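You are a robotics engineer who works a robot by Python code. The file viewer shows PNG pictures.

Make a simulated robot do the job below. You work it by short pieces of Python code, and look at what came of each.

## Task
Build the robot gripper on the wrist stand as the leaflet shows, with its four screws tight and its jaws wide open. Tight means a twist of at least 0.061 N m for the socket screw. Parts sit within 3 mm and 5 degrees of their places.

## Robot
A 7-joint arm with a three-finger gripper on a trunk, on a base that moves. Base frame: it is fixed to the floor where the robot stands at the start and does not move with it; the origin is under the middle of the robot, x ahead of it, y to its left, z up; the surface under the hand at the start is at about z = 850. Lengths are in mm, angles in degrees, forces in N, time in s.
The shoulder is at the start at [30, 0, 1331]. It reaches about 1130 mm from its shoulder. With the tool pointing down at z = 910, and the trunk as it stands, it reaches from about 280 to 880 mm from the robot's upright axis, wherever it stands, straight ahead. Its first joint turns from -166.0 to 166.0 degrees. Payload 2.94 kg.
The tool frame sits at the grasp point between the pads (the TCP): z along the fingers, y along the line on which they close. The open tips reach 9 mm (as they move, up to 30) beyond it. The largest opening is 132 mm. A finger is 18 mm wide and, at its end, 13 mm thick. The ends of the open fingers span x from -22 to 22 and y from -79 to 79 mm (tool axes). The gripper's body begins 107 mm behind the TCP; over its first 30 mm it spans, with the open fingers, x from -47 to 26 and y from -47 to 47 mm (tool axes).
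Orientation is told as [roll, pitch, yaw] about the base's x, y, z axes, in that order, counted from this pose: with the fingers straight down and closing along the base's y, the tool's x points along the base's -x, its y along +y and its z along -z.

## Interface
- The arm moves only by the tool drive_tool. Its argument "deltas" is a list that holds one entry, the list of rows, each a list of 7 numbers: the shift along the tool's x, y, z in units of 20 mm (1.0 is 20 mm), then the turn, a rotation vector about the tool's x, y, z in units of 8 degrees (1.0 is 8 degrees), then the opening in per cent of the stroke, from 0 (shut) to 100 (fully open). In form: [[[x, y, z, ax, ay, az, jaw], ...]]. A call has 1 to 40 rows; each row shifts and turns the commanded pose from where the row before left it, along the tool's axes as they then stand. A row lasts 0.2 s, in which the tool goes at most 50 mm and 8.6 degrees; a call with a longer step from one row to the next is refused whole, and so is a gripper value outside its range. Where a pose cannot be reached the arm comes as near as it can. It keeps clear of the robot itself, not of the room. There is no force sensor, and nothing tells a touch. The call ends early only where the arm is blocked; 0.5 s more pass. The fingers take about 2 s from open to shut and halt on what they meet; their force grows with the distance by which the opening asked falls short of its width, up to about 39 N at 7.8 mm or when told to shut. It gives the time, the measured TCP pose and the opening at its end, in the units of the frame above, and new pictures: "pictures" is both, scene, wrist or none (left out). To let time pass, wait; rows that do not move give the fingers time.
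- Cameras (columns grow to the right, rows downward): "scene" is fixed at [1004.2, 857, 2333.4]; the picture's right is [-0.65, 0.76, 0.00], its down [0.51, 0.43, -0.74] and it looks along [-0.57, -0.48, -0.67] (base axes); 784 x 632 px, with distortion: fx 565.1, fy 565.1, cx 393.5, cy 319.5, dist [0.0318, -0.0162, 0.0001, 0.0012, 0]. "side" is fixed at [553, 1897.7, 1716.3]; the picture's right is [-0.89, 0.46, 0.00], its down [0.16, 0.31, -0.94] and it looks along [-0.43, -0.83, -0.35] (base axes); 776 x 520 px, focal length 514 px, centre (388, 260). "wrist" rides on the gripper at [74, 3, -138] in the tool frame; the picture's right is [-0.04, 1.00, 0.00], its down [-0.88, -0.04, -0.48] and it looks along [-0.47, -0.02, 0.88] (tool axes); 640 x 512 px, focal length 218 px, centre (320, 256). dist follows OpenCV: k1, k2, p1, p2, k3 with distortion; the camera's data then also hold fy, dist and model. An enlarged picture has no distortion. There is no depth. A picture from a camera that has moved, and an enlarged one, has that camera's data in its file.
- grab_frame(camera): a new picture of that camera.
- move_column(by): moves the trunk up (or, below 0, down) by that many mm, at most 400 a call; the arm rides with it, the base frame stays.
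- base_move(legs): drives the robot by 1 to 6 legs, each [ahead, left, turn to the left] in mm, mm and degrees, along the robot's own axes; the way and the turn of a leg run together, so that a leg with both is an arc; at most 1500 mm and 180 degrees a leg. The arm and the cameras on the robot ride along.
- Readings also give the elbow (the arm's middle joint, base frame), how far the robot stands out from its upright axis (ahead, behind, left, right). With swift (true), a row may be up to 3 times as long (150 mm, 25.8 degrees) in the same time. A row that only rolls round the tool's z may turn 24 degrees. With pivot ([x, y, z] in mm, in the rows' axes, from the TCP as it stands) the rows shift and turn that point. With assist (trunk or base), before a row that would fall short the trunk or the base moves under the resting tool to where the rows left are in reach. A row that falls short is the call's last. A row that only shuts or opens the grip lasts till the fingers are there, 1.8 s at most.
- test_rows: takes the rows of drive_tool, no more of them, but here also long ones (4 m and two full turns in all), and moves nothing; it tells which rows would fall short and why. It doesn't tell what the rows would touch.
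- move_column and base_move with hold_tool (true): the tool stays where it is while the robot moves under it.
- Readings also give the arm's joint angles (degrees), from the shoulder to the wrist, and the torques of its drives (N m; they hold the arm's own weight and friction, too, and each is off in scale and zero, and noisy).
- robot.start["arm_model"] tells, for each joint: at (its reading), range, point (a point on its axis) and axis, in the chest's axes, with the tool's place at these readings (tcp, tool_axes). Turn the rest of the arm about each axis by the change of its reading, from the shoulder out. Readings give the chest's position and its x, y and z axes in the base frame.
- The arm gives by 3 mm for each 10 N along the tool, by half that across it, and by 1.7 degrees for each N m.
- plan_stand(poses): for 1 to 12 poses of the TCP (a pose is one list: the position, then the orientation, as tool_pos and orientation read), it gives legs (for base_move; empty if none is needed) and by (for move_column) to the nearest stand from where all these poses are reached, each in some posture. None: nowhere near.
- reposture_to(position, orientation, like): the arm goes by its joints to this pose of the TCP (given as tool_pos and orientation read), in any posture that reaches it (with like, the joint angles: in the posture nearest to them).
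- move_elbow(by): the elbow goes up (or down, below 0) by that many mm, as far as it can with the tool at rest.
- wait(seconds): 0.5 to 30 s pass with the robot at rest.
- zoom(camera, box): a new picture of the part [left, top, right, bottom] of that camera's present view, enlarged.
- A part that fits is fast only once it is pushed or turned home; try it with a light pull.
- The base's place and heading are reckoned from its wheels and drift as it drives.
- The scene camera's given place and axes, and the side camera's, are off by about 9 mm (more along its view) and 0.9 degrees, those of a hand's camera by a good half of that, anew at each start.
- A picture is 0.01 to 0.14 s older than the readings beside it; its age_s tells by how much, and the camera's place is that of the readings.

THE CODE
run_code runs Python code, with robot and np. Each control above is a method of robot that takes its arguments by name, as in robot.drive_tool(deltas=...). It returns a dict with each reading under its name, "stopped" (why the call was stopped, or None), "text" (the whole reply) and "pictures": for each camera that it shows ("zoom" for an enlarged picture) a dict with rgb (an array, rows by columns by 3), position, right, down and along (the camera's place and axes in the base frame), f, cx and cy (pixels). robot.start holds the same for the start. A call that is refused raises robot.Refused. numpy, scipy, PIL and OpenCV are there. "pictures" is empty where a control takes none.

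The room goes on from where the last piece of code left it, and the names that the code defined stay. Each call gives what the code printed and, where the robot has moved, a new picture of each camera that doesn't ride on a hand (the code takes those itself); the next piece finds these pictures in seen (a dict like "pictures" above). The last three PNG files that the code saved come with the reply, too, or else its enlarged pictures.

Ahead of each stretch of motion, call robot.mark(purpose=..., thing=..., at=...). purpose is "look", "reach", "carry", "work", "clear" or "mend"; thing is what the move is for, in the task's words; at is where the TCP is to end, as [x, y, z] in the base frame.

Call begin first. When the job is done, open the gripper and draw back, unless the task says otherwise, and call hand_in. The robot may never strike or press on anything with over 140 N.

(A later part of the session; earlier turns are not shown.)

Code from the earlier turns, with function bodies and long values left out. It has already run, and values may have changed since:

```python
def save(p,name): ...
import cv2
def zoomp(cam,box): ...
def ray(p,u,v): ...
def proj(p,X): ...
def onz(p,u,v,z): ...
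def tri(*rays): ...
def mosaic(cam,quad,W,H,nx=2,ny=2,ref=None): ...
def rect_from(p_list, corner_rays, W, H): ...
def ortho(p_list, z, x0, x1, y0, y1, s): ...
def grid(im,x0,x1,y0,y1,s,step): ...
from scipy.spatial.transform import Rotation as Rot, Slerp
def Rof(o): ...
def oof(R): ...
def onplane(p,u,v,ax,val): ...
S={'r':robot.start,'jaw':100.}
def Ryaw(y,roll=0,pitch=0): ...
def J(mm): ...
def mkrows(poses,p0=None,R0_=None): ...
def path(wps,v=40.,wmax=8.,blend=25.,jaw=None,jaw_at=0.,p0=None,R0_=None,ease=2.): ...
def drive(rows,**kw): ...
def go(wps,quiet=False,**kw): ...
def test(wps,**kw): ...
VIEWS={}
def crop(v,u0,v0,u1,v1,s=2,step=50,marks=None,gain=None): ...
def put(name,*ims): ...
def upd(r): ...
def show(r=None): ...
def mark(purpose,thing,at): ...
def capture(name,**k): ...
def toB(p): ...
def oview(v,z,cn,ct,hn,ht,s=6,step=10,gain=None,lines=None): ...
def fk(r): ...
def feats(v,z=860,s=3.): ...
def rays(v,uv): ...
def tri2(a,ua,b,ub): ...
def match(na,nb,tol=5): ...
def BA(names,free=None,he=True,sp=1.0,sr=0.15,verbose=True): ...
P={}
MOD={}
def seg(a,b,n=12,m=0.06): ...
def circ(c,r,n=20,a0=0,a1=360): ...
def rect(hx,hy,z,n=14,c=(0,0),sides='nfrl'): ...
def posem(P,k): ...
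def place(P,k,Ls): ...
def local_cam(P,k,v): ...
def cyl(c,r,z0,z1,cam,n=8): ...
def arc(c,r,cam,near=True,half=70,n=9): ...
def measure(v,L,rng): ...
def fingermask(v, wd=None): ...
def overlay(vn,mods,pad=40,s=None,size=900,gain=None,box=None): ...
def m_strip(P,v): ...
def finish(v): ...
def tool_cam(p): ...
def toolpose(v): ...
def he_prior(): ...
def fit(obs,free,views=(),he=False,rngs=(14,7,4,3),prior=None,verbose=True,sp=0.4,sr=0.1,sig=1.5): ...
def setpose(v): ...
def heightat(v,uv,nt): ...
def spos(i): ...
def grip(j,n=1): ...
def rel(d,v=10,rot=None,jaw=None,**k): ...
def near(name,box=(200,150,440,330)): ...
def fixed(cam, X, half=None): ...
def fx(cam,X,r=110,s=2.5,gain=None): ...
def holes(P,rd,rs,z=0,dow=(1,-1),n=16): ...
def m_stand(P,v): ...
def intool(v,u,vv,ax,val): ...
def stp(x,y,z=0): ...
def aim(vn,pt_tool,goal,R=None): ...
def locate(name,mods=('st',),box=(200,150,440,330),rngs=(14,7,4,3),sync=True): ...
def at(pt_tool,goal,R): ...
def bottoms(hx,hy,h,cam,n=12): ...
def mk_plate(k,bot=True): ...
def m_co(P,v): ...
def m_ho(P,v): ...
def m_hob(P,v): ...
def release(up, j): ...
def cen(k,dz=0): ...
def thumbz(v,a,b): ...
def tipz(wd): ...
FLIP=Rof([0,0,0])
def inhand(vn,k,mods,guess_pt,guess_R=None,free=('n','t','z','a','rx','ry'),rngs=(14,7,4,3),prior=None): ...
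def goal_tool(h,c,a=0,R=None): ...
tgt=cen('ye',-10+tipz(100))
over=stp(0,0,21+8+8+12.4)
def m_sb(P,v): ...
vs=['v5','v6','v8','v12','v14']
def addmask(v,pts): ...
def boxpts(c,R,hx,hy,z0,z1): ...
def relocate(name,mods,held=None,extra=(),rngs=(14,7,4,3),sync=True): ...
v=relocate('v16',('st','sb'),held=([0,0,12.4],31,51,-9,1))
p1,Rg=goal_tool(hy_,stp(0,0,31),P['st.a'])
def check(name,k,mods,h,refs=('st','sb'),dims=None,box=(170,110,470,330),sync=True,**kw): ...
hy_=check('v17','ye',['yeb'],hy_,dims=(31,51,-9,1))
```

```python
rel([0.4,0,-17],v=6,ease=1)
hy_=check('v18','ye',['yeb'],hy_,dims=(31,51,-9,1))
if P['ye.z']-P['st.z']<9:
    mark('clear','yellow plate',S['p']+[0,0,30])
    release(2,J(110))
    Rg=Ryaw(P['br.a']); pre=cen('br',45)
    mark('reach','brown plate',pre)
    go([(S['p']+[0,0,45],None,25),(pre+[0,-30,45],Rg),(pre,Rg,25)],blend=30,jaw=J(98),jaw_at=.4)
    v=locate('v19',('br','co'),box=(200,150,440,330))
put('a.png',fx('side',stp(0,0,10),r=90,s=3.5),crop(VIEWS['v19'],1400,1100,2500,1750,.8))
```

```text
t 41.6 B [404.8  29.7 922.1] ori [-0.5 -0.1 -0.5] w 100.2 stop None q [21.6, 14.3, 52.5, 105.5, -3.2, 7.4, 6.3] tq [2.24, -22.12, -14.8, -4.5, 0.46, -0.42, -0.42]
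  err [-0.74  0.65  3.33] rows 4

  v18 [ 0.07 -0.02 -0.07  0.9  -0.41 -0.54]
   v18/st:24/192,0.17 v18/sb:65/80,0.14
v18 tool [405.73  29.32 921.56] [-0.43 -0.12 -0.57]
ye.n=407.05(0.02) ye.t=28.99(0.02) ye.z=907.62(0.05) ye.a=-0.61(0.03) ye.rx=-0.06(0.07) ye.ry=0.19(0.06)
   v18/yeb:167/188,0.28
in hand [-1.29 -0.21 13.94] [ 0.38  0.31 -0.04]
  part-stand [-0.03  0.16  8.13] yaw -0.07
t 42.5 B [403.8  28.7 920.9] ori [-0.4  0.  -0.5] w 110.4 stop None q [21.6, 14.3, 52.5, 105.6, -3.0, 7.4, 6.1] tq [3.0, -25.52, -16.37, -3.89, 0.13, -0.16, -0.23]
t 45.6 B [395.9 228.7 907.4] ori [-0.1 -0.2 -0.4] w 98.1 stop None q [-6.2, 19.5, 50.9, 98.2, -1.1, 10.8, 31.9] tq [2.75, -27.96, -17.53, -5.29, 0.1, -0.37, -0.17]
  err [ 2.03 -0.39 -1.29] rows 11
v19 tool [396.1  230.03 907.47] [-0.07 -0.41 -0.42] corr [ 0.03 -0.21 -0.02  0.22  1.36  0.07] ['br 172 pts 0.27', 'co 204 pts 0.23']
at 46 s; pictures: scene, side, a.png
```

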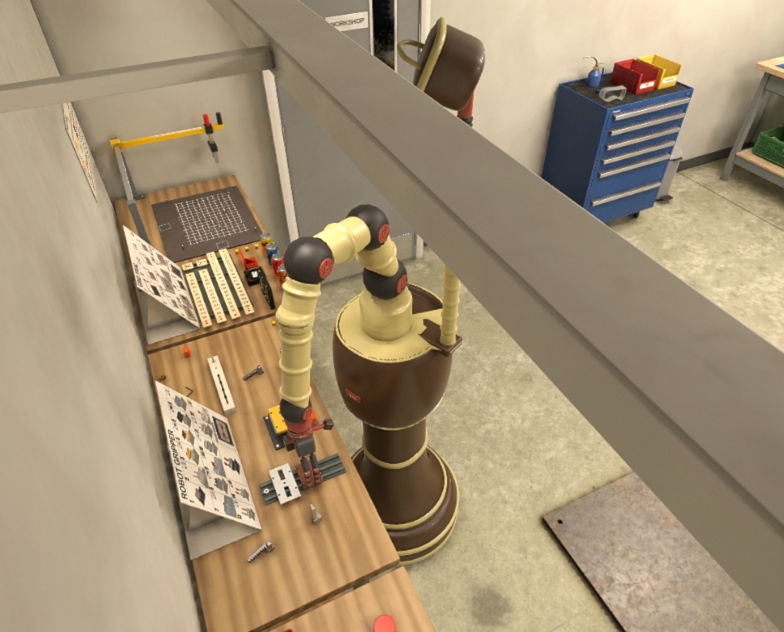

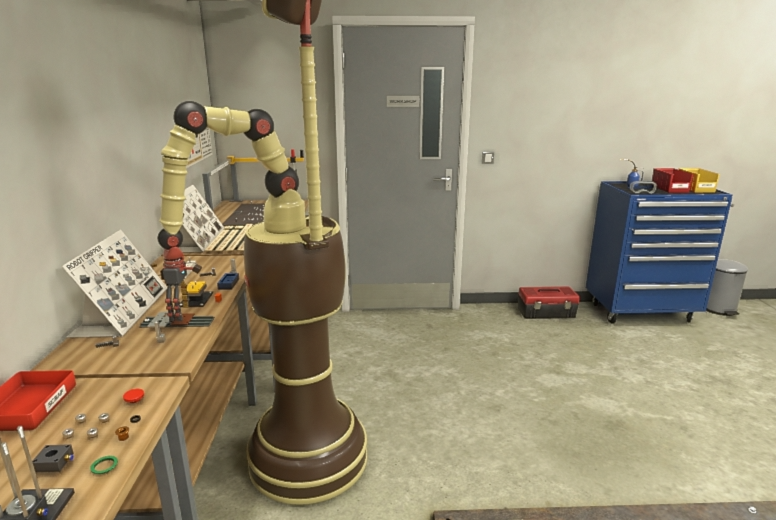

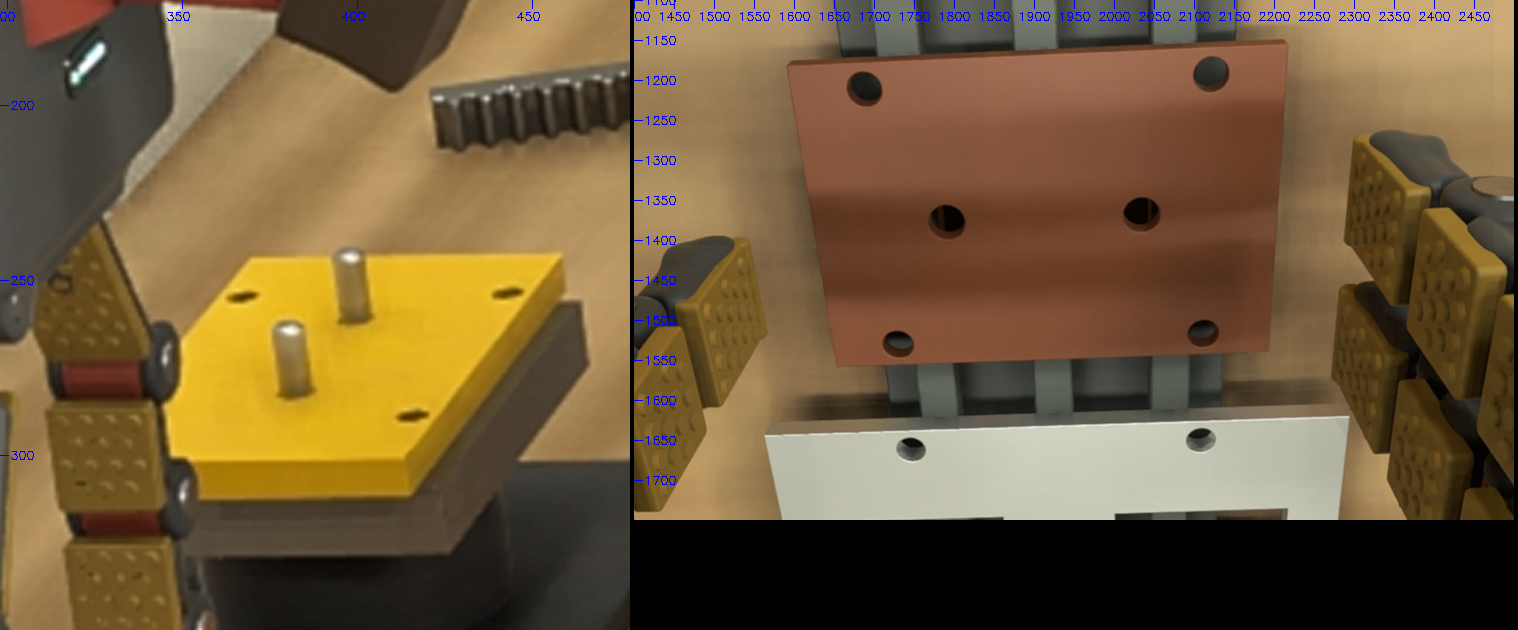

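```python
tgt=cen('br',-4.3+tipz(86)); Rg=Ryaw(P['br.a'])
mark('reach','brown plate',tgt)
go([(tgt,Rg)],v=12)
v=locate('v20',('br','co')); e=tgt-S['p']; print(e)
if np.abs(e).max()>.7: drive(mkrows([(tgt,Rg,J(92))])+[[0,0,0,0,0,0,J(74)]]); show()
else: grip(J(74))
upd(S['r']); near('v21'); relocate('v21',('co',))
hb=inhand('v21','br',['brb'],[0,0,21.5])
put('a.png',crop(VIEWS['v21'],1400,1100,2500,1750,.7))
```

```text
t 46.7 B [394.8 227.4 884.2] ori [ 0.   0.2 -0.9] w 98.1 stop None q [-5.9, 22.2, 51.8, 96.5, 1.0, 9.4, 30.2] tq [1.88, -27.7, -17.42, -5.19, 0.11, -0.27, -0.15]
  err [ 0.95 -1.65 -1.03] rows 4
v20 tool [393.93 227.92 886.01] [ 0.04  0.17 -0.91] corr [ 0.04 -0.03 -0.01 -0.86  0.51  1.81] ['br 173 pts 0.25', 'co 125 pts 0.22']
[-0.09  1.14 -0.78]
t 47.8 B [395.2 229.8 884. ] ori [-0.   0.2 -0.3] w 85.8 stop None q [-6.1, 22.5, 51.7, 96.3, 0.5, 9.5, 30.3] tq [2.64, -27.61, -17.47, -4.77, -0.05, -0.17, -0.13]

  v21 [ 0.07 -0.13 -0.04 -0.75 -0.6   0.82]
   v21/co:121/224,0.14
v21 tool [394.4  229.17 884.82] [ 0.07  0.07 -0.34]
br.n=393.86(0.03) br.t=228.95(0.02) br.z=863.61(0.06) br.a=-0.50(0.03) br.rx=0.33(0.09) br.ry=0.03(0.07)
   v21/brb:174/188,0.27
in hand [ 0.52 -0.25 21.21] [ 0.26 -0.04 -0.16]
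at 48 s; pictures: scene, side, a.png
```

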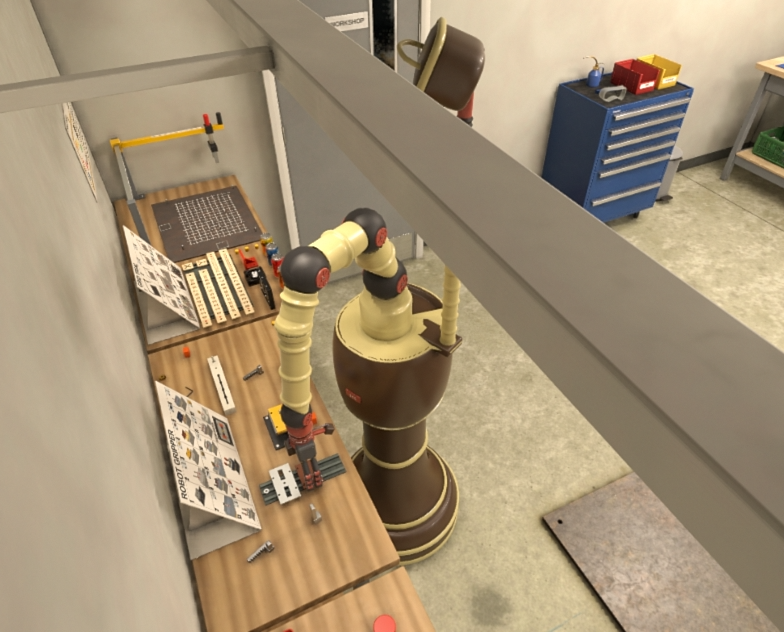

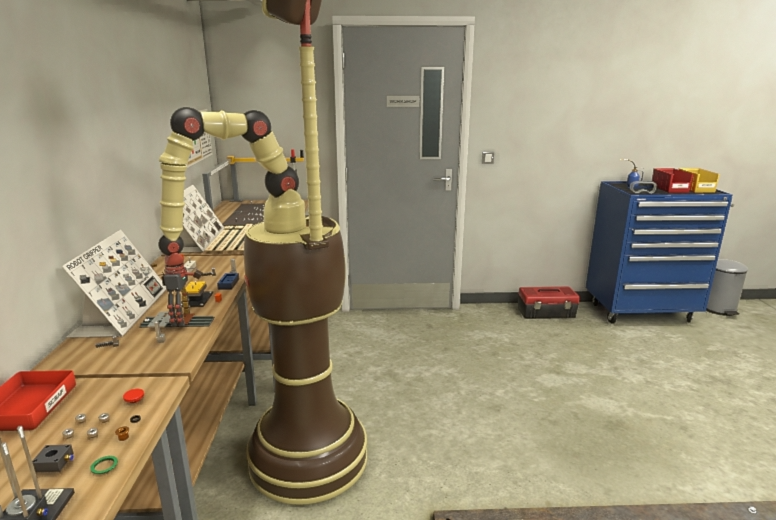

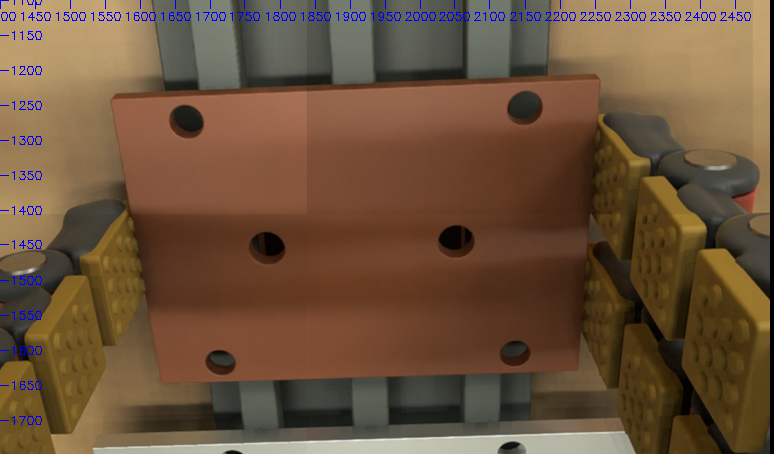

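```python
def seat(k,z,dn=0,dt=0,da=0):
    c=stp(dn,dt,z); P.update({k+'.n':c[0],k+'.t':c[1],k+'.z':c[2],k+'.a':P['st.a']+da,k+'.rx':0,k+'.ry':0})
seat('ye',8)
def m_stf(P,v):
    hx,hy=P['st.W']/2,P['st.L']/2
    return place(P,'st',[seg([-hx,-hy,0],[-hx,hy,0],30),seg([-hx,-hy,-P.get('st.h',14)],[-hx,hy,-P.get('st.h',14)],20)]+[seg([-hx,s*hy,0],[-hx,s*hy,-P.get('st.h',14)],6,.15) for s in (1,-1)])
MOD['stf']=m_stf; P['st.h']=14.
fit([(n,'stf') for n in ('v5','v6','v12','v16','v17')],['st.h'],rngs=(8,4,3),sig=.7)
p1,Rg=goal_tool(hb,stp(0,0,29),P['st.a'])
mark('carry','brown plate',p1)
go([(S['p']+[0,0,15],None,12),(S['p']+[0,0,85],None,30),(p1+[0,0,22],Rg),(p1,None,12)],blend=22)
hb=check('v22','br',['brb'],hb,refs=('stf','sb','ye'),dims=(31,44,-5,1))
put('a.png',crop(VIEWS['v22'],1400,1000,2500,1750,.7))
```

```text
st.h=14.51(0.07)
   v5/stf:58/62,0.09 v6/stf:58/62,0.21 v12/stf:61/62,0.38 v16/stf:57/62,0.17 v17/stf:52/62,0.23
t 51.6 B [405.2  28.9 950.6] ori [-0.1  0.1 -0.3] w 85.8 stop None q [21.8, 10.4, 51.1, 107.6, -0.7, 10.7, 3.6] tq [2.11, -23.78, -17.08, -5.16, 0.06, -0.12, -0.16]
  err [-2.42 -0.26  0.9 ] rows 13

  v22 [-0.05  0.   -0.07  1.4   0.6  -0.14]
   v22/stf:56/62,0.14 v22/sb:72/80,0.15 v22/ye:2/176,2.22
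v22 tool [406.6   29.51 950.46] [-0.15  0.1  -0.37]
br.n=406.13(0.03) br.t=29.20(0.02) br.z=929.05(0.06) br.a=-0.54(0.04) br.rx=0.07(0.09) br.ry=0.07(0.07)
   v22/brb:160/188,0.27
in hand [ 0.43 -0.25 21.41] [ 0.22 -0.04 -0.17]
  part-stand [-0.95  0.37 29.55] yaw -0.0
at 52 s; pictures: scene, side, a.png
```

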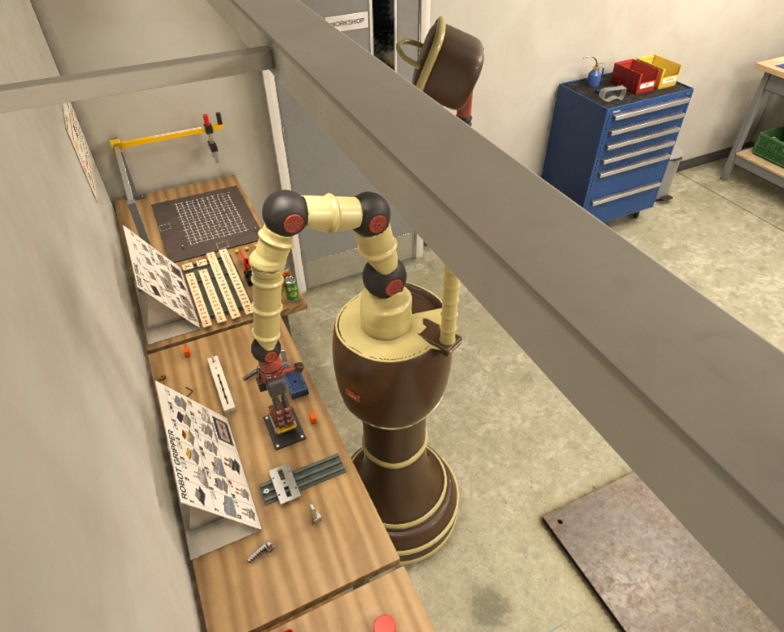

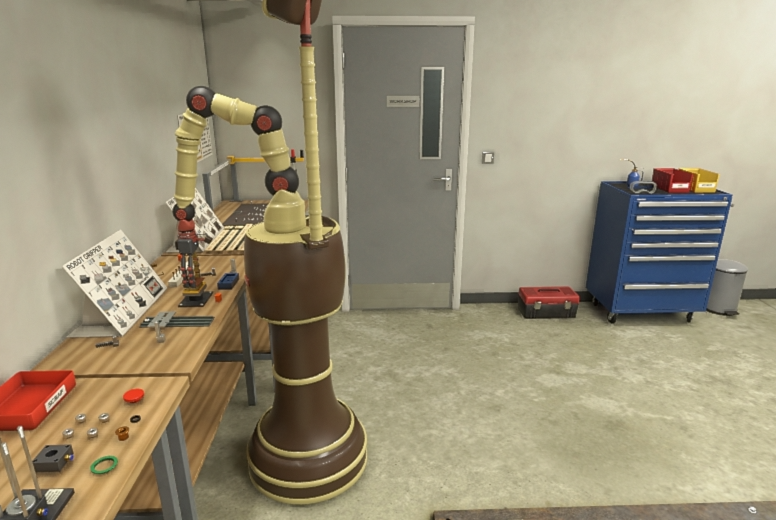

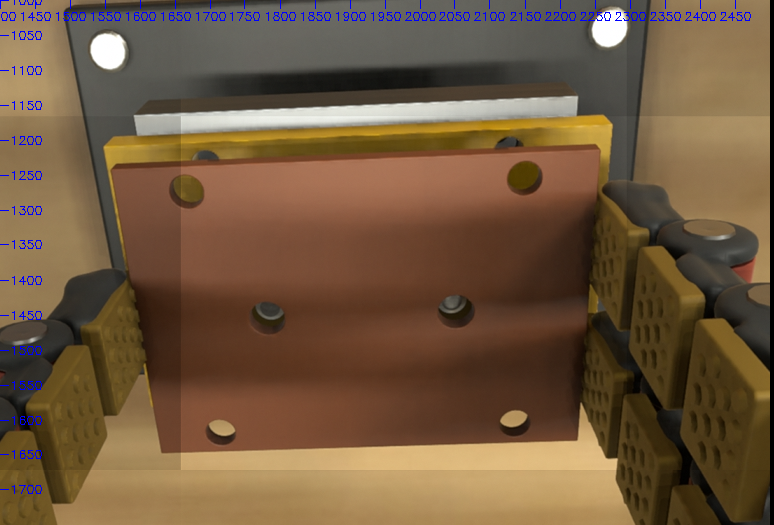

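```python
p1,Rg=goal_tool(hb,stp(0,0,27),P['st.a'])
mark('carry','brown plate',p1+[0,0,-15])
go([(p1,Rg,3),(p1+[0,0,-15.3],Rg,5)],blend=1,ease=1)
hb=check('v23','br',['br'],hb,refs=('stf','sb'),dims=(31,44,-5,1))
put('a.png',crop(VIEWS['v23'],1400,1000,2500,1750,.7))
```

```text
t 52.8 B [408.3  29.2 934.4] ori [ 0.1 -0.1 -0.3] w 85.8 stop None q [21.9, 12.5, 51.8, 106.3, 0.2, 9.1, 2.5] tq [2.12, -20.35, -13.68, -4.25, 0.15, -0.44, -0.17]
  err [0.73 0.03 1.79] rows 5

  v23 [-0.13  0.02  0.02 -0.44  0.55  1.49]
   v23/stf:54/62,0.22 v23/sb:69/80,0.14
v23 tool [407.82  29.74 935.89] [-0.03 -0.09 -0.28]
br.n=407.36(0.03) br.t=29.52(0.02) br.z=914.64(0.07) br.a=-0.46(0.04) br.rx=0.17(0.10) br.ry=-0.07(0.08)
   v23/br:137/176,0.28
in hand [ 0.49 -0.22 21.25] [ 0.2   0.02 -0.19]
  part-stand [ 0.28  0.69 15.14] yaw 0.08
at 53 s; pictures: scene, side, a.png
```

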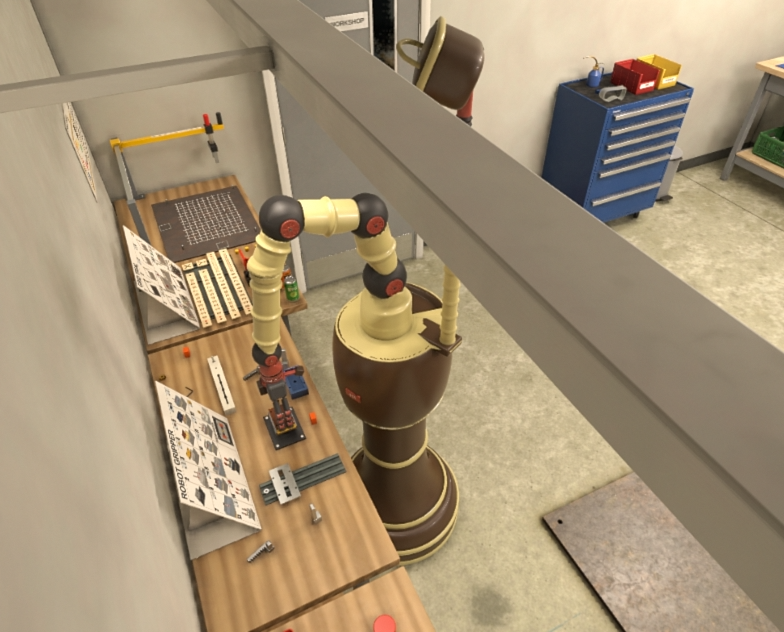

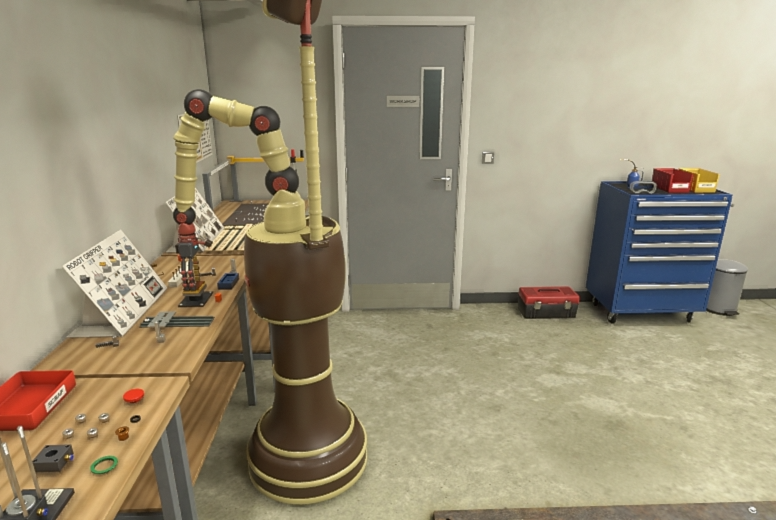

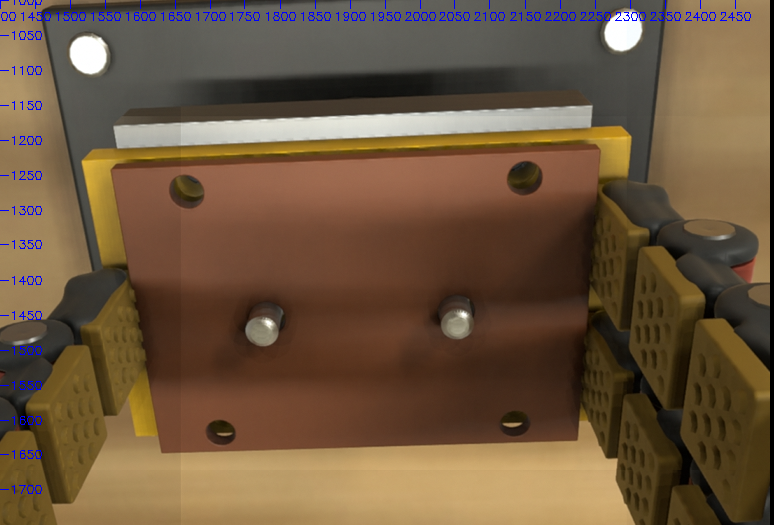

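```python
put('a.png',fx('side',stp(0,45,10),r=60,s=7),fx('scene',stp(0,45,10),r=70,s=6))
```

```text
at 53 s; pictures: a.png
```

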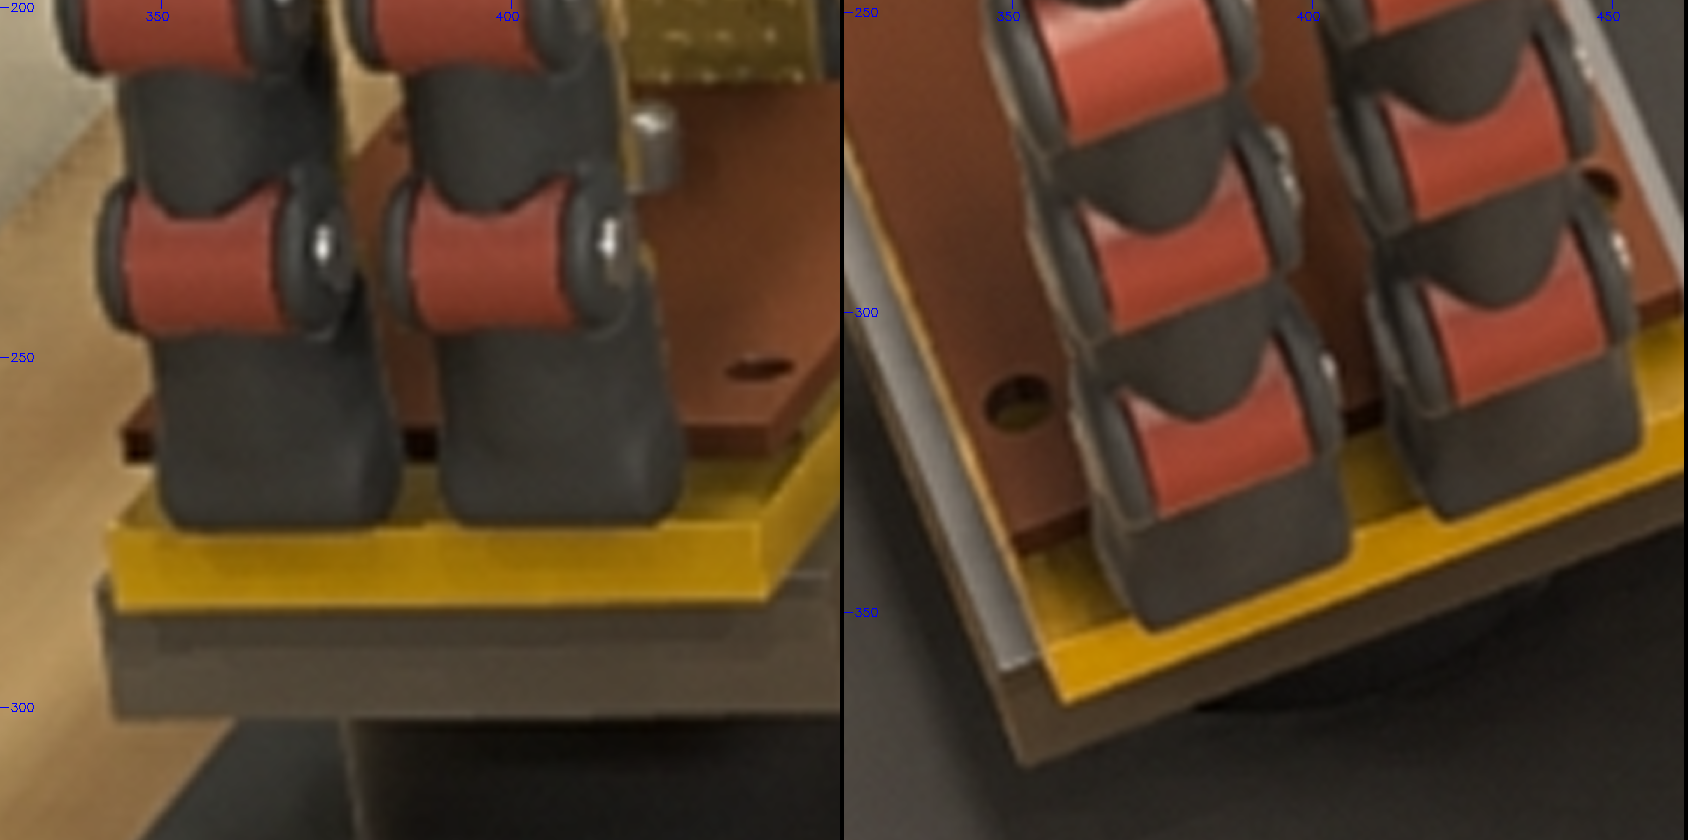

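```python
mark('clear','brown plate',S['p']+[0,0,30])
release(3.3,J(98))
Rg=Ryaw(P['ho.a']); pre=cen('ho',85)
mark('reach','blue housing',pre)
go([(S['p']+[0,0,35],None,25),(pre+[0,0,10],Rg),(pre,Rg,25)],blend=30,jaw=J(130),jaw_at=.2)
v=locate('v24',('ho',),box=(100,110,640,330))
seat('br',12); fit([('v24','br')],['br.n','br.t','br.z','br.a'],sig=.7); print(cen('br')-stp(0,0))
put('a.png',crop(v,900,900,2500,1750,.7),fx('side',stp(0,0,10),r=90,s=3))
```

```text
t 53.7 B [408.1  29.3 933.9] ori [-0.5  0.2 -0.3] w 98.0 stop None q [21.6, 12.4, 52.0, 106.1, -2.5, 9.5, 5.5] tq [2.23, -25.15, -16.5, -5.04, 0.02, -0.12, -0.14]
t 56.1 B [ 315.1 -131.9  963.7] ori [ 0.2 -0.2 -2.4] w 129.8 stop None q [51.4, 4.1, 53.0, 116.0, 2.5, 6.8, -27.1] tq [2.98, -20.99, -15.66, -3.87, 0.02, -0.26, -0.14]
  err [-0.26 -0.67  0.91] rows 9
v24 tool [ 314.78 -130.74  963.58] [ 0.32 -0.24 -2.3 ] corr [ 0.12 -0.04  0.1  -0.32  1.18 -0.12] ['ho 202 pts 0.37']
br.n=407.09(30.00) br.t=28.83(30.00) br.z=911.50(30.00) br.a=-0.54(30.00)
   v24/br:0/176,-1.00
[ 0.  0. 12.]
at 56 s; pictures: scene, side, a.png
```

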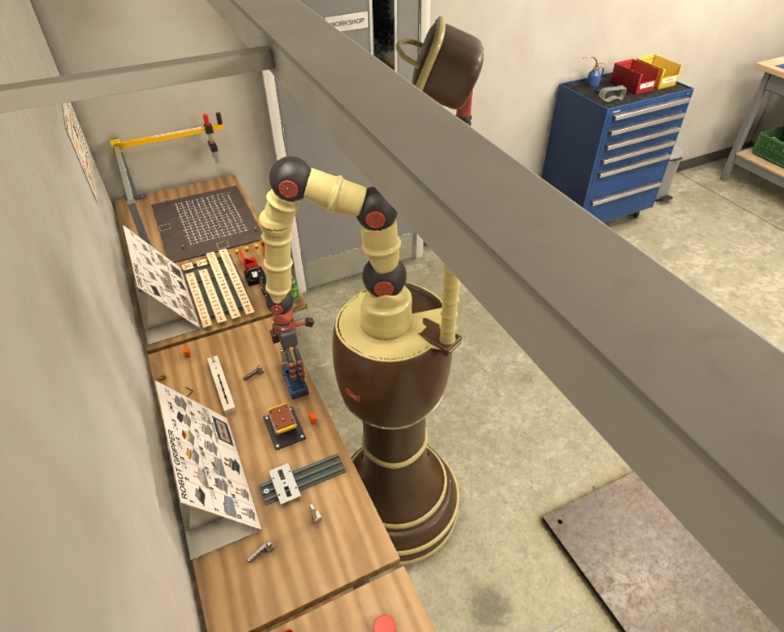

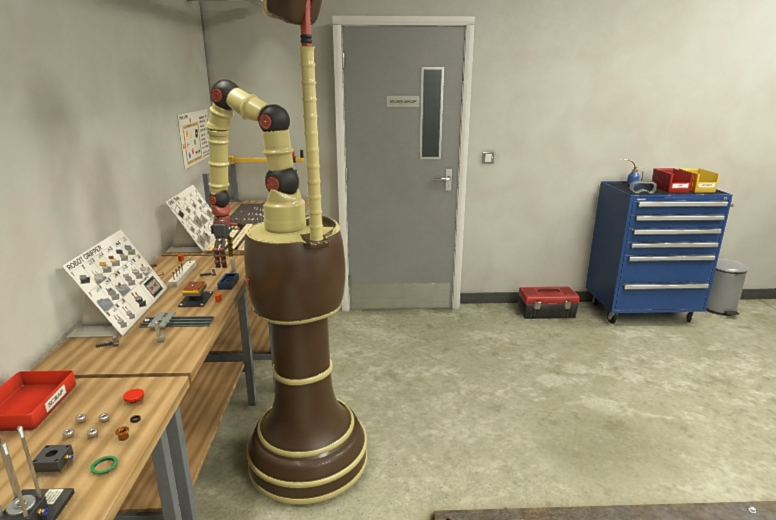

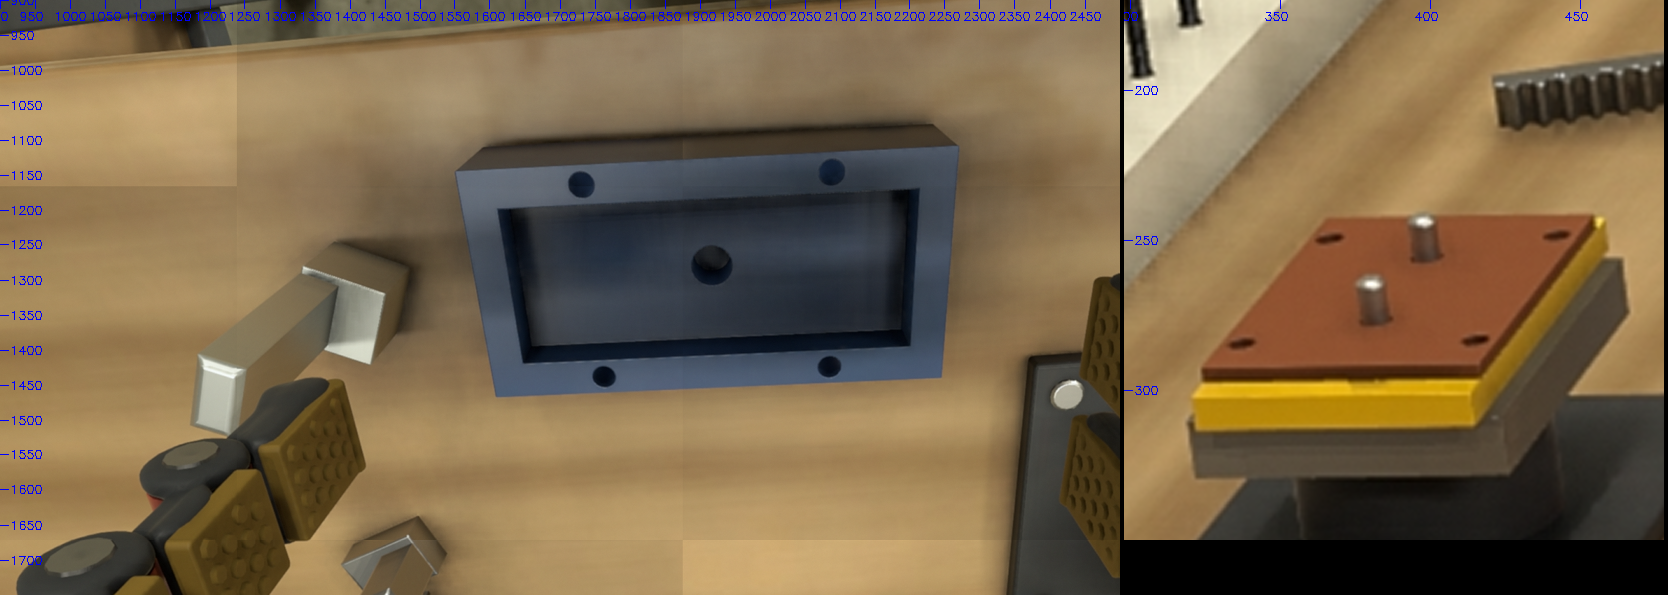

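```python
v=VIEWS['v24']
a=onz(v,1484,1283,848); print('base corner',a, 'top of it',heightat(v,(1448,1320),a[:2]))
zb=heightat(v,(1448,1320),a[:2])[2]
print([onz(v,*uv,zb) for uv in [(1448,1320),(1428,1418),(1333,1284),(1380,1311),(1365,1398)]])
b=onz(v,1380,1311,zb); print(heightat(v,(1250,1428),b[:2]))
zt=heightat(v,(1250,1428),b[:2])[2]
print([onz(v,*uv,zt) for uv in [(1183,1408),(1250,1428),(1240,1522),(1173,1507)]])
print('thumb knuckle outer',intool(v,1100,1578,0,9),intool(v,925,1720,0,9))
put('a.png',crop(v,1120,1200,1520,1560,2.2))
```

```text
base corner [ 314.43 -217.88  848.  ] top of it [ 314.32 -217.97  870.12]
[array([ 314.32, -217.97,  870.12]), array([ 333.3 , -226.95,  870.12]), array([ 305.76, -237.06,  870.12]), array([ 311.53, -230.  ,  870.12]), array([ 328.2 , -237.81,  870.12])]
[ 311.42 -230.07  922.79]
[array([ 307.42, -238.85,  922.79]), array([ 311.42, -230.07,  922.79]), array([ 326.76, -236.93,  922.79]), array([ 323.32, -246.32,  922.79])]
thumb knuckle outer [  9.   -84.11 -20.84] [  9.   -85.84 -45.19]
at 56 s; pictures: a.png
```

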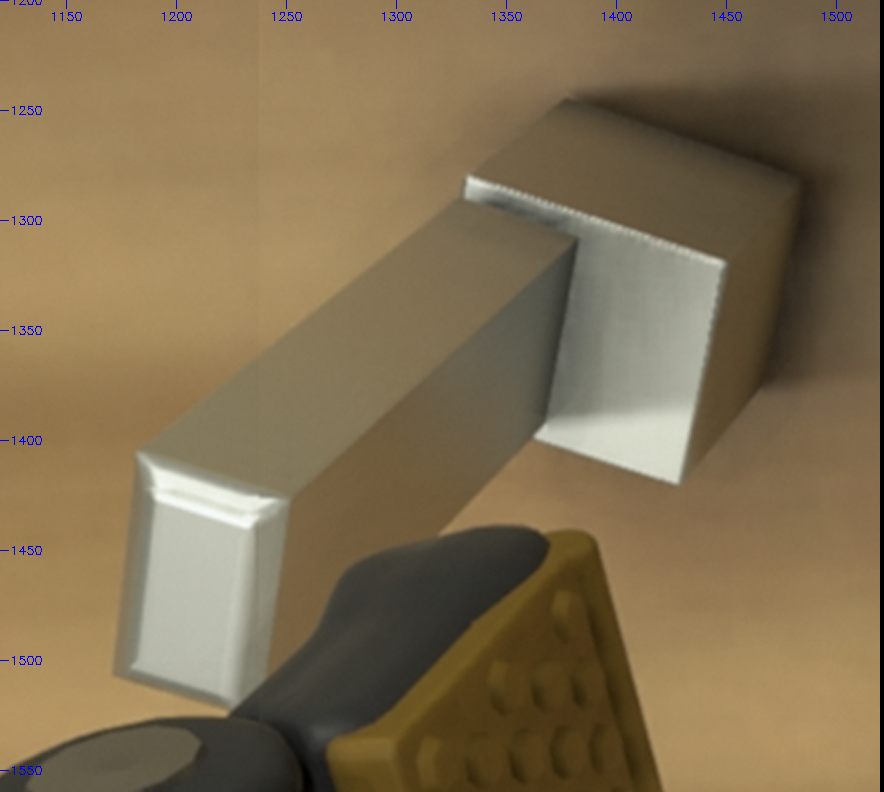

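```python
_tz=tipz
def tipz(wd): return float(30.3-60+np.sqrt(60**2-(wd/2-20.3)**2))+1.5
tgt=cen('ho',1); Rg=Ryaw(P['ho.a'])
mark('reach','blue housing',tgt)
go([(tgt,Rg)],v=22); grip(J(108))
upd(S['r']); near('v25',(170,110,470,330)); VIEWS['v25']['mask']*=0
hh=inhand('v25','ho',['ho'],[0,0,1])
p1,Rg=goal_tool(hh,stp(0,0,21+30+4),P['st.a'])
mark('carry','blue housing',p1)
go([(S['p']+[0,0,15],None,12),(S['p']+[0,0,98],None,30),(p1+[0,0,22],Rg),(p1,None,12)],blend=22)
hh=check('v26','ho',['ho','hob'],hh,refs=('stf','sb'),dims=(31,61,-31,1))
put('a.png',crop(VIEWS['v26'],1300,900,2600,1850,.7))
```

```text
t 57.7 B [ 314.4 -132.7  878.6] ori [ 0.1 -0.2 -2.4] w 129.8 stop None q [51.3, 9.7, 62.3, 106.1, 6.7, 1.7, -31.3] tq [2.86, -22.42, -15.21, -3.39, 0.1, -0.14, -0.16]
  err [-1.01 -1.45 -0.19] rows 6
t 58.8 B [ 314.9 -133.   878.5] ori [ 0.3  0.  -2.5] w 119.5 stop None q [51.3, 10.1, 61.9, 106.2, 6.5, 1.7, -31.0] tq [2.13, -22.7, -14.72, -2.63, 0.12, -0.21, -0.19]
ho.n=315.02(0.02) ho.t=-133.09(0.02) ho.z=877.25(0.04) ho.a=-2.53(0.03) ho.rx=0.01(0.06) ho.ry=0.16(0.05)
   v25/ho:178/208,0.37
in hand [-0.1  -0.11  1.25] [-0.29  0.16 -0.03]
t 61.7 B [405.6  31.7 955.7] ori [ 0.  -0.2 -0.4] w 119.5 stop None q [21.7, 7.3, 49.8, 109.6, 0.5, 13.0, 2.5] tq [3.41, -24.43, -18.16, -6.65, 0.17, -0.29, -0.13]
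  err [-1.41  2.78 -0.05] rows 13

  v26 [ 0.13  0.25 -0.01  0.73 -0.88  0.37]
   v26/stf:57/62,0.13 v26/sb:66/80,0.13
v26 tool [406.32  30.83 956.07] [ 0.12  0.05 -0.41]
ho.n=406.40(0.02) ho.t=30.68(0.02) ho.z=954.82(0.03) ho.a=-0.42(0.02) ho.rx=-0.12(0.05) ho.ry=0.24(0.04)
   v26/ho:183/208,0.44 v26/hob:30/32,0.37
in hand [-0.09 -0.15  1.25] [-0.24  0.19 -0.  ]
  part-stand [-0.69  1.85 55.32] yaw 0.12
at 62 s; pictures: scene, side, a.png
```

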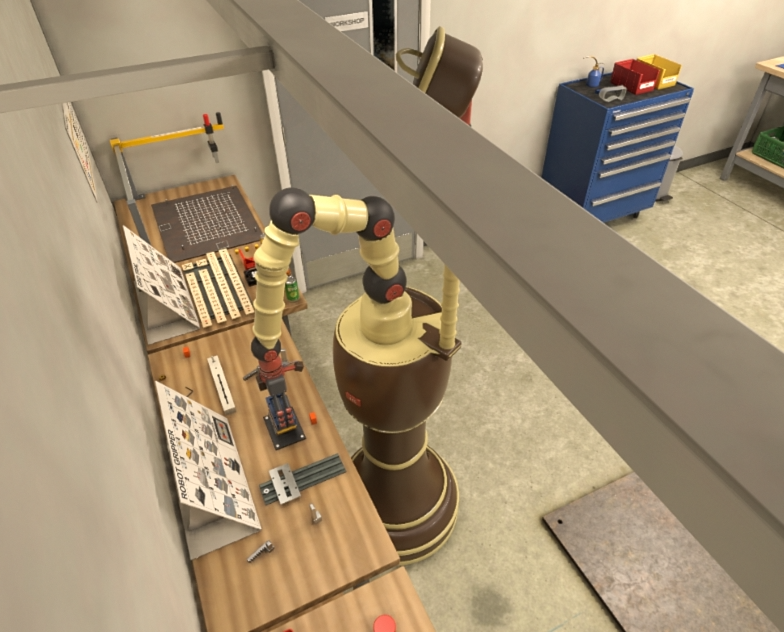

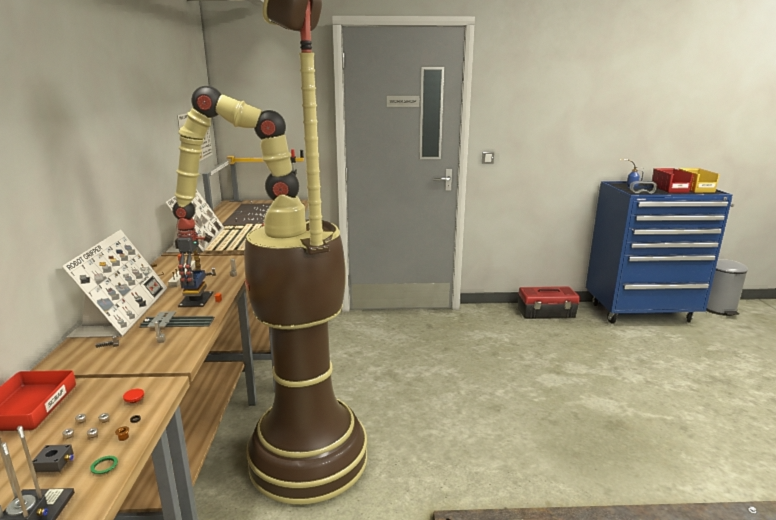

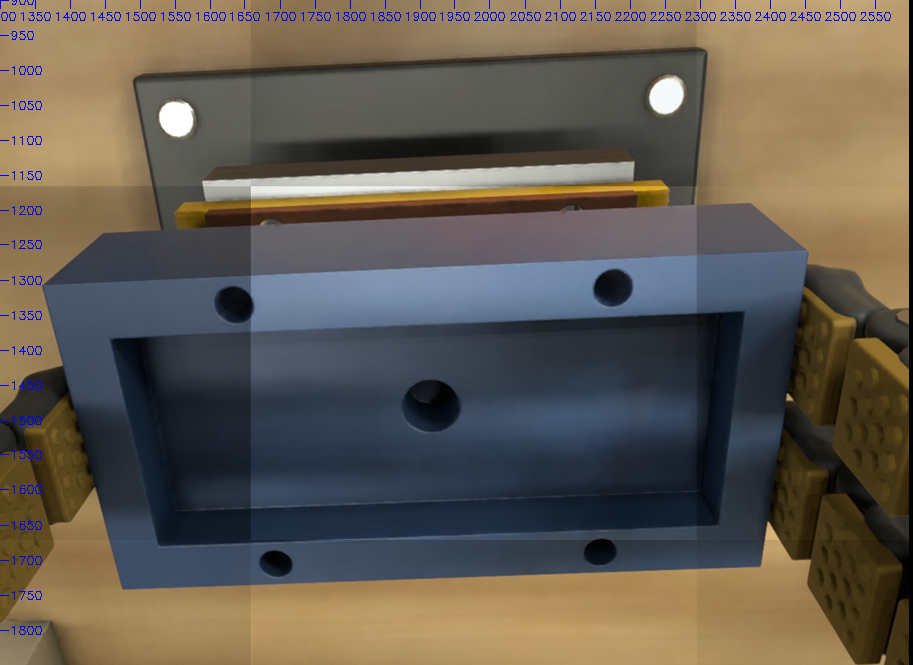

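```python
p1,Rg=goal_tool(hh,stp(0,0,53),P['st.a'])
mark('carry','blue housing',p1+[0,0,-11])
go([(p1,Rg,2.5),(p1+[0,0,-14],Rg,4)],blend=1,ease=1)
hh=check('v27','ho',['ho','hob'],hh,refs=('stf','sb'),dims=(31,61,-31,1))
put('a.png',fx('side',stp(0,45,20),r=70,s=5))
```

```text
t 63.2 B [406.7  29.5 942.4] ori [ 0.1 -0.3 -0.4] w 119.5 stop None q [22.1, 9.0, 50.7, 108.4, 1.2, 11.5, 1.4] tq [3.68, -21.43, -15.71, -5.07, -0.05, -0.66, -0.12]
  err [-0.3   0.5   2.65] rows 6

  v27 [ 0.17  0.11  0.02  0.65 -0.32  0.54]
   v27/stf:59/62,0.20 v27/sb:63/80,0.14
v27 tool [407.36  29.16 942.94] [ 0.27 -0.19 -0.38]
ho.n=407.48(0.02) ho.t=29.01(0.02) ho.z=941.67(0.03) ho.a=-0.38(0.03) ho.rx=0.02(0.05) ho.ry=0.00(0.04)
   v27/ho:188/208,0.44 v27/hob:29/32,0.49
in hand [-0.12 -0.16  1.27] [-0.25  0.2  -0.  ]
  part-stand [ 0.39  0.18 42.17] yaw 0.16
at 63 s; pictures: scene, side, a.png
```

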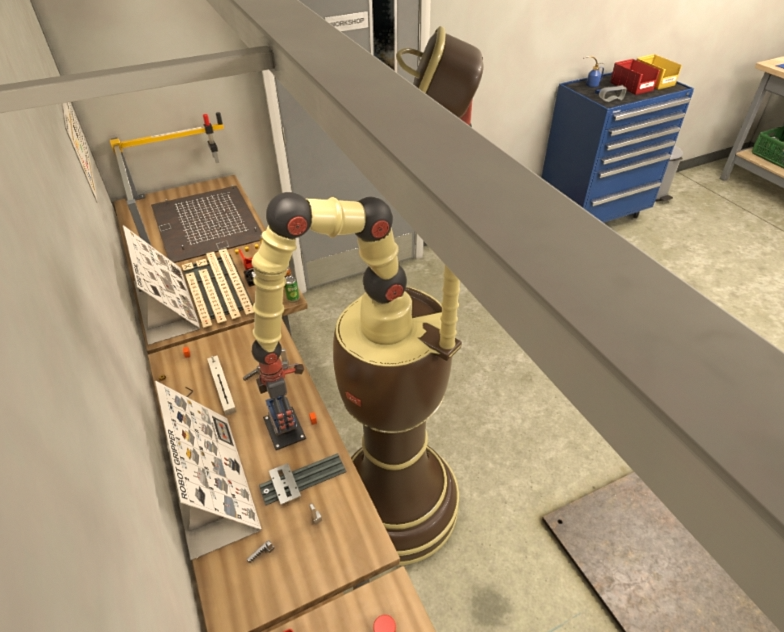

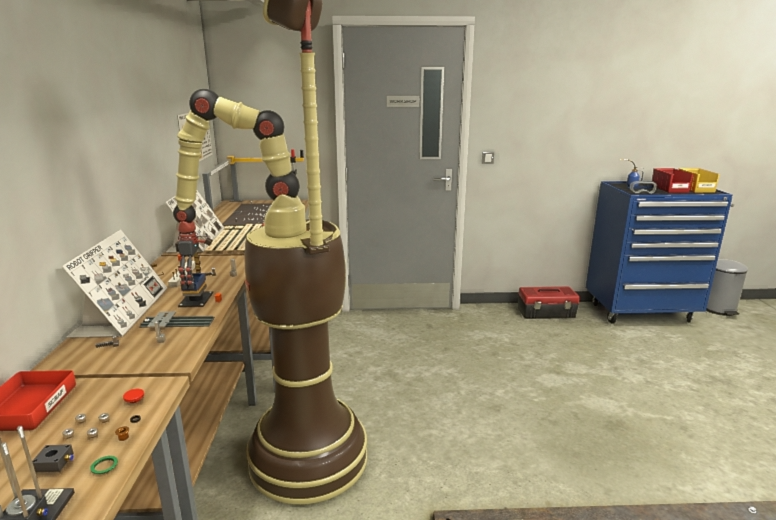

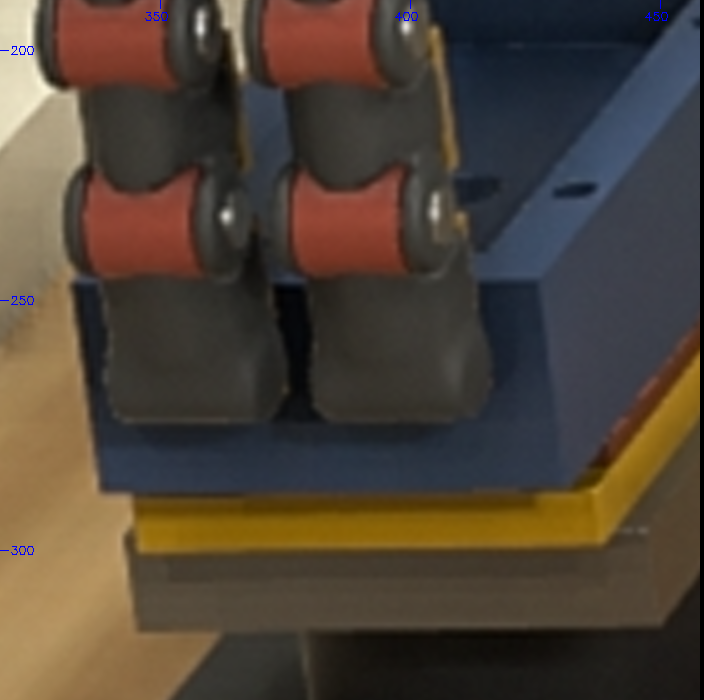

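```python
mark('clear','blue housing',S['p']+[0,0,30])
release(2.8,J(130))
pre=np.r_[spos(-3)[:2]+[6.5,0],945]; Rg=Ryaw(-.5)
mark('reach','shaft',pre)
go([(S['p']+[0,0,55],None,25),(pre+[-10,20,45],Rg),(pre,Rg,20)],blend=30,jaw=J(22),jaw_at=.2)
print(S['r']['gripper_width'])
v=locate('v28',('strip',),box=(270,170,600,260))
put('a.png',crop(v,1780,1200,2100,1500,2.0))
```

```text
t 64.4 B [406.8  29.1 942. ] ori [-0.1 -0.6 -0.5] w 130.3 stop None q [21.9, 8.9, 50.8, 108.6, -0.1, 10.9, 3.0] tq [2.23, -23.3, -16.96, -5.58, -0.02, -0.25, -0.11]
t 68.3 B [ 549.9 -343.4  942.9] ori [ 0.5 -0.1 -0.6] w 21.9 stop None q [58.9, 36.3, 35.0, 73.9, 0.9, 34.7, -34.7] tq [1.98, -37.82, -21.78, -9.85, 0.02, -0.28, -0.08]
  err [-0.13 -1.09 -2.1 ] rows 17
21.9
v28 tool [ 549.87 -343.81  942.45] [ 0.51 -0.13 -0.62] corr [ 0.01 -0.03 -0.02 -0.07 -0.4  -0.45] ['strip 92 pts 0.07']
at 68 s; pictures: scene, side, a.png
```

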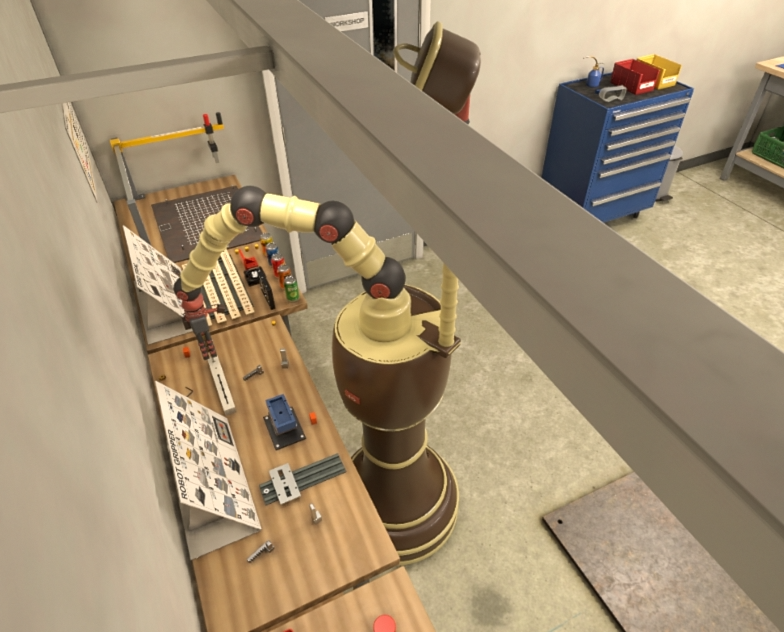

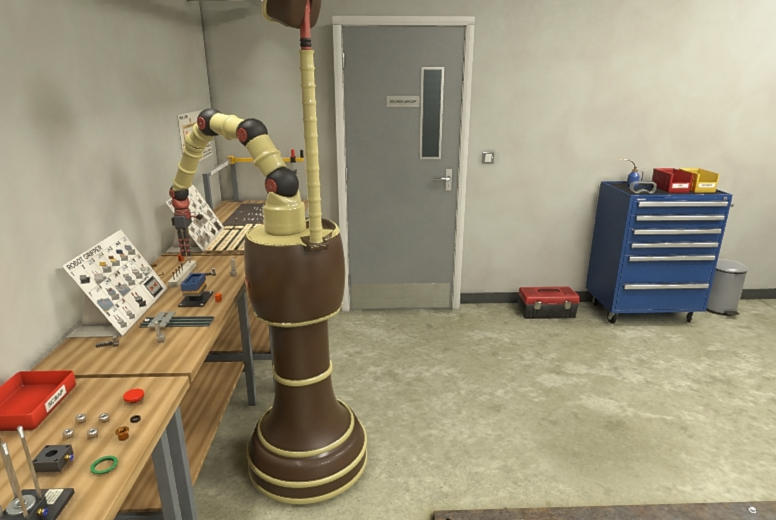

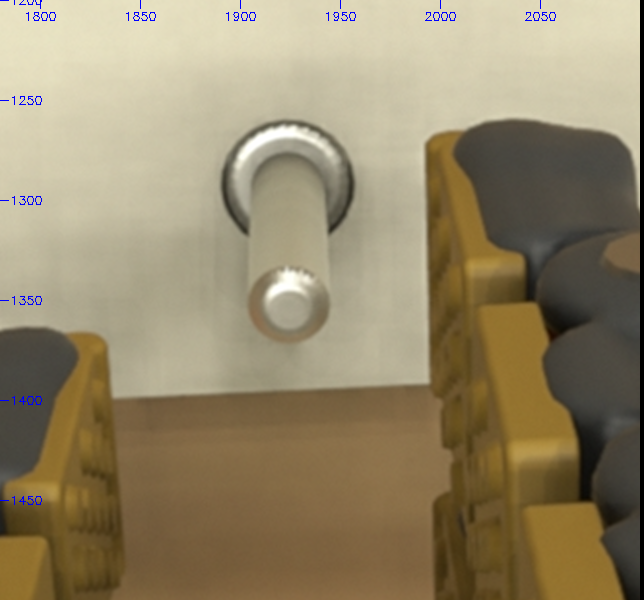

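```python
v=VIEWS['v28']; print(onz(v,1923.5,1292,873.3),spos(-3),heightat(v,(1924,1354.5),spos(-3)[:2]))
top=np.r_[spos(-3)[:2],900.3]
Rg=Ryaw(-.5); tgt=at([6.6,-.2,18.5],top,Rg)
mark('reach','shaft',tgt)
go([(tgt,Rg)],v=12)
v=locate('v29',('strip',),box=(270,170,640,260))
q=S['R'].T@(top-S['p']); print('top in tool',q)
if abs(q[0]-6.6)<.6 and abs(q[1]+.2)<1: grip(0)
else: drive(mkrows([(at([6.6,-.2,18.5],top,S['R']),S['R'],J(14))])+[[0,0,0,0,0,0,0.]]); show()
v=locate('v30',('strip',),box=(270,170,640,260))
q=S['R'].T@(top-S['p']); print('top in tool',q)
put('a.png',crop(v,1780,1200,2100,1500,2.0))
```

```text
[ 543.52 -342.33  873.3 ] [ 543.58 -342.33  873.33] [ 543.58 -342.33  901.52]
t 69.5 B [ 550.8 -342.2  917.8] ori [ 0.   0.3 -0.6] w 21.9 stop None q [58.5, 38.7, 35.5, 72.6, -0.1, 33.1, -33.5] tq [2.39, -38.29, -21.69, -9.64, 0.07, -0.24, -0.14]
  err [ 0.62  0.04 -1.  ] rows 4
v29 tool [ 550.77 -342.23  918.66] [ 0.03  0.15 -0.61] corr [ 0.03 -0.15 -0.01 -0.02 -0.08  0.86] ['strip 84 pts 0.07']
top in tool [ 7.15 -0.18 18.38]
t 71.3 B [ 550.5 -341.8  917.9] ori [ 0.   0.4 -0.6] w 5.8 stop None q [58.5, 38.6, 35.5, 72.7, -0.1, 33.2, -33.5] tq [2.45, -38.06, -21.64, -9.47, 0.04, -0.11, -0.12]
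v30 tool [ 550.71 -341.86  918.91] [ 0.03  0.24 -0.62] corr [ 0.03 -0.17 -0.02  0.17 -0.04  1.01] ['strip 88 pts 0.07']
top in tool [ 7.05 -0.55 18.64]
at 71 s; pictures: scene, side, a.png
```

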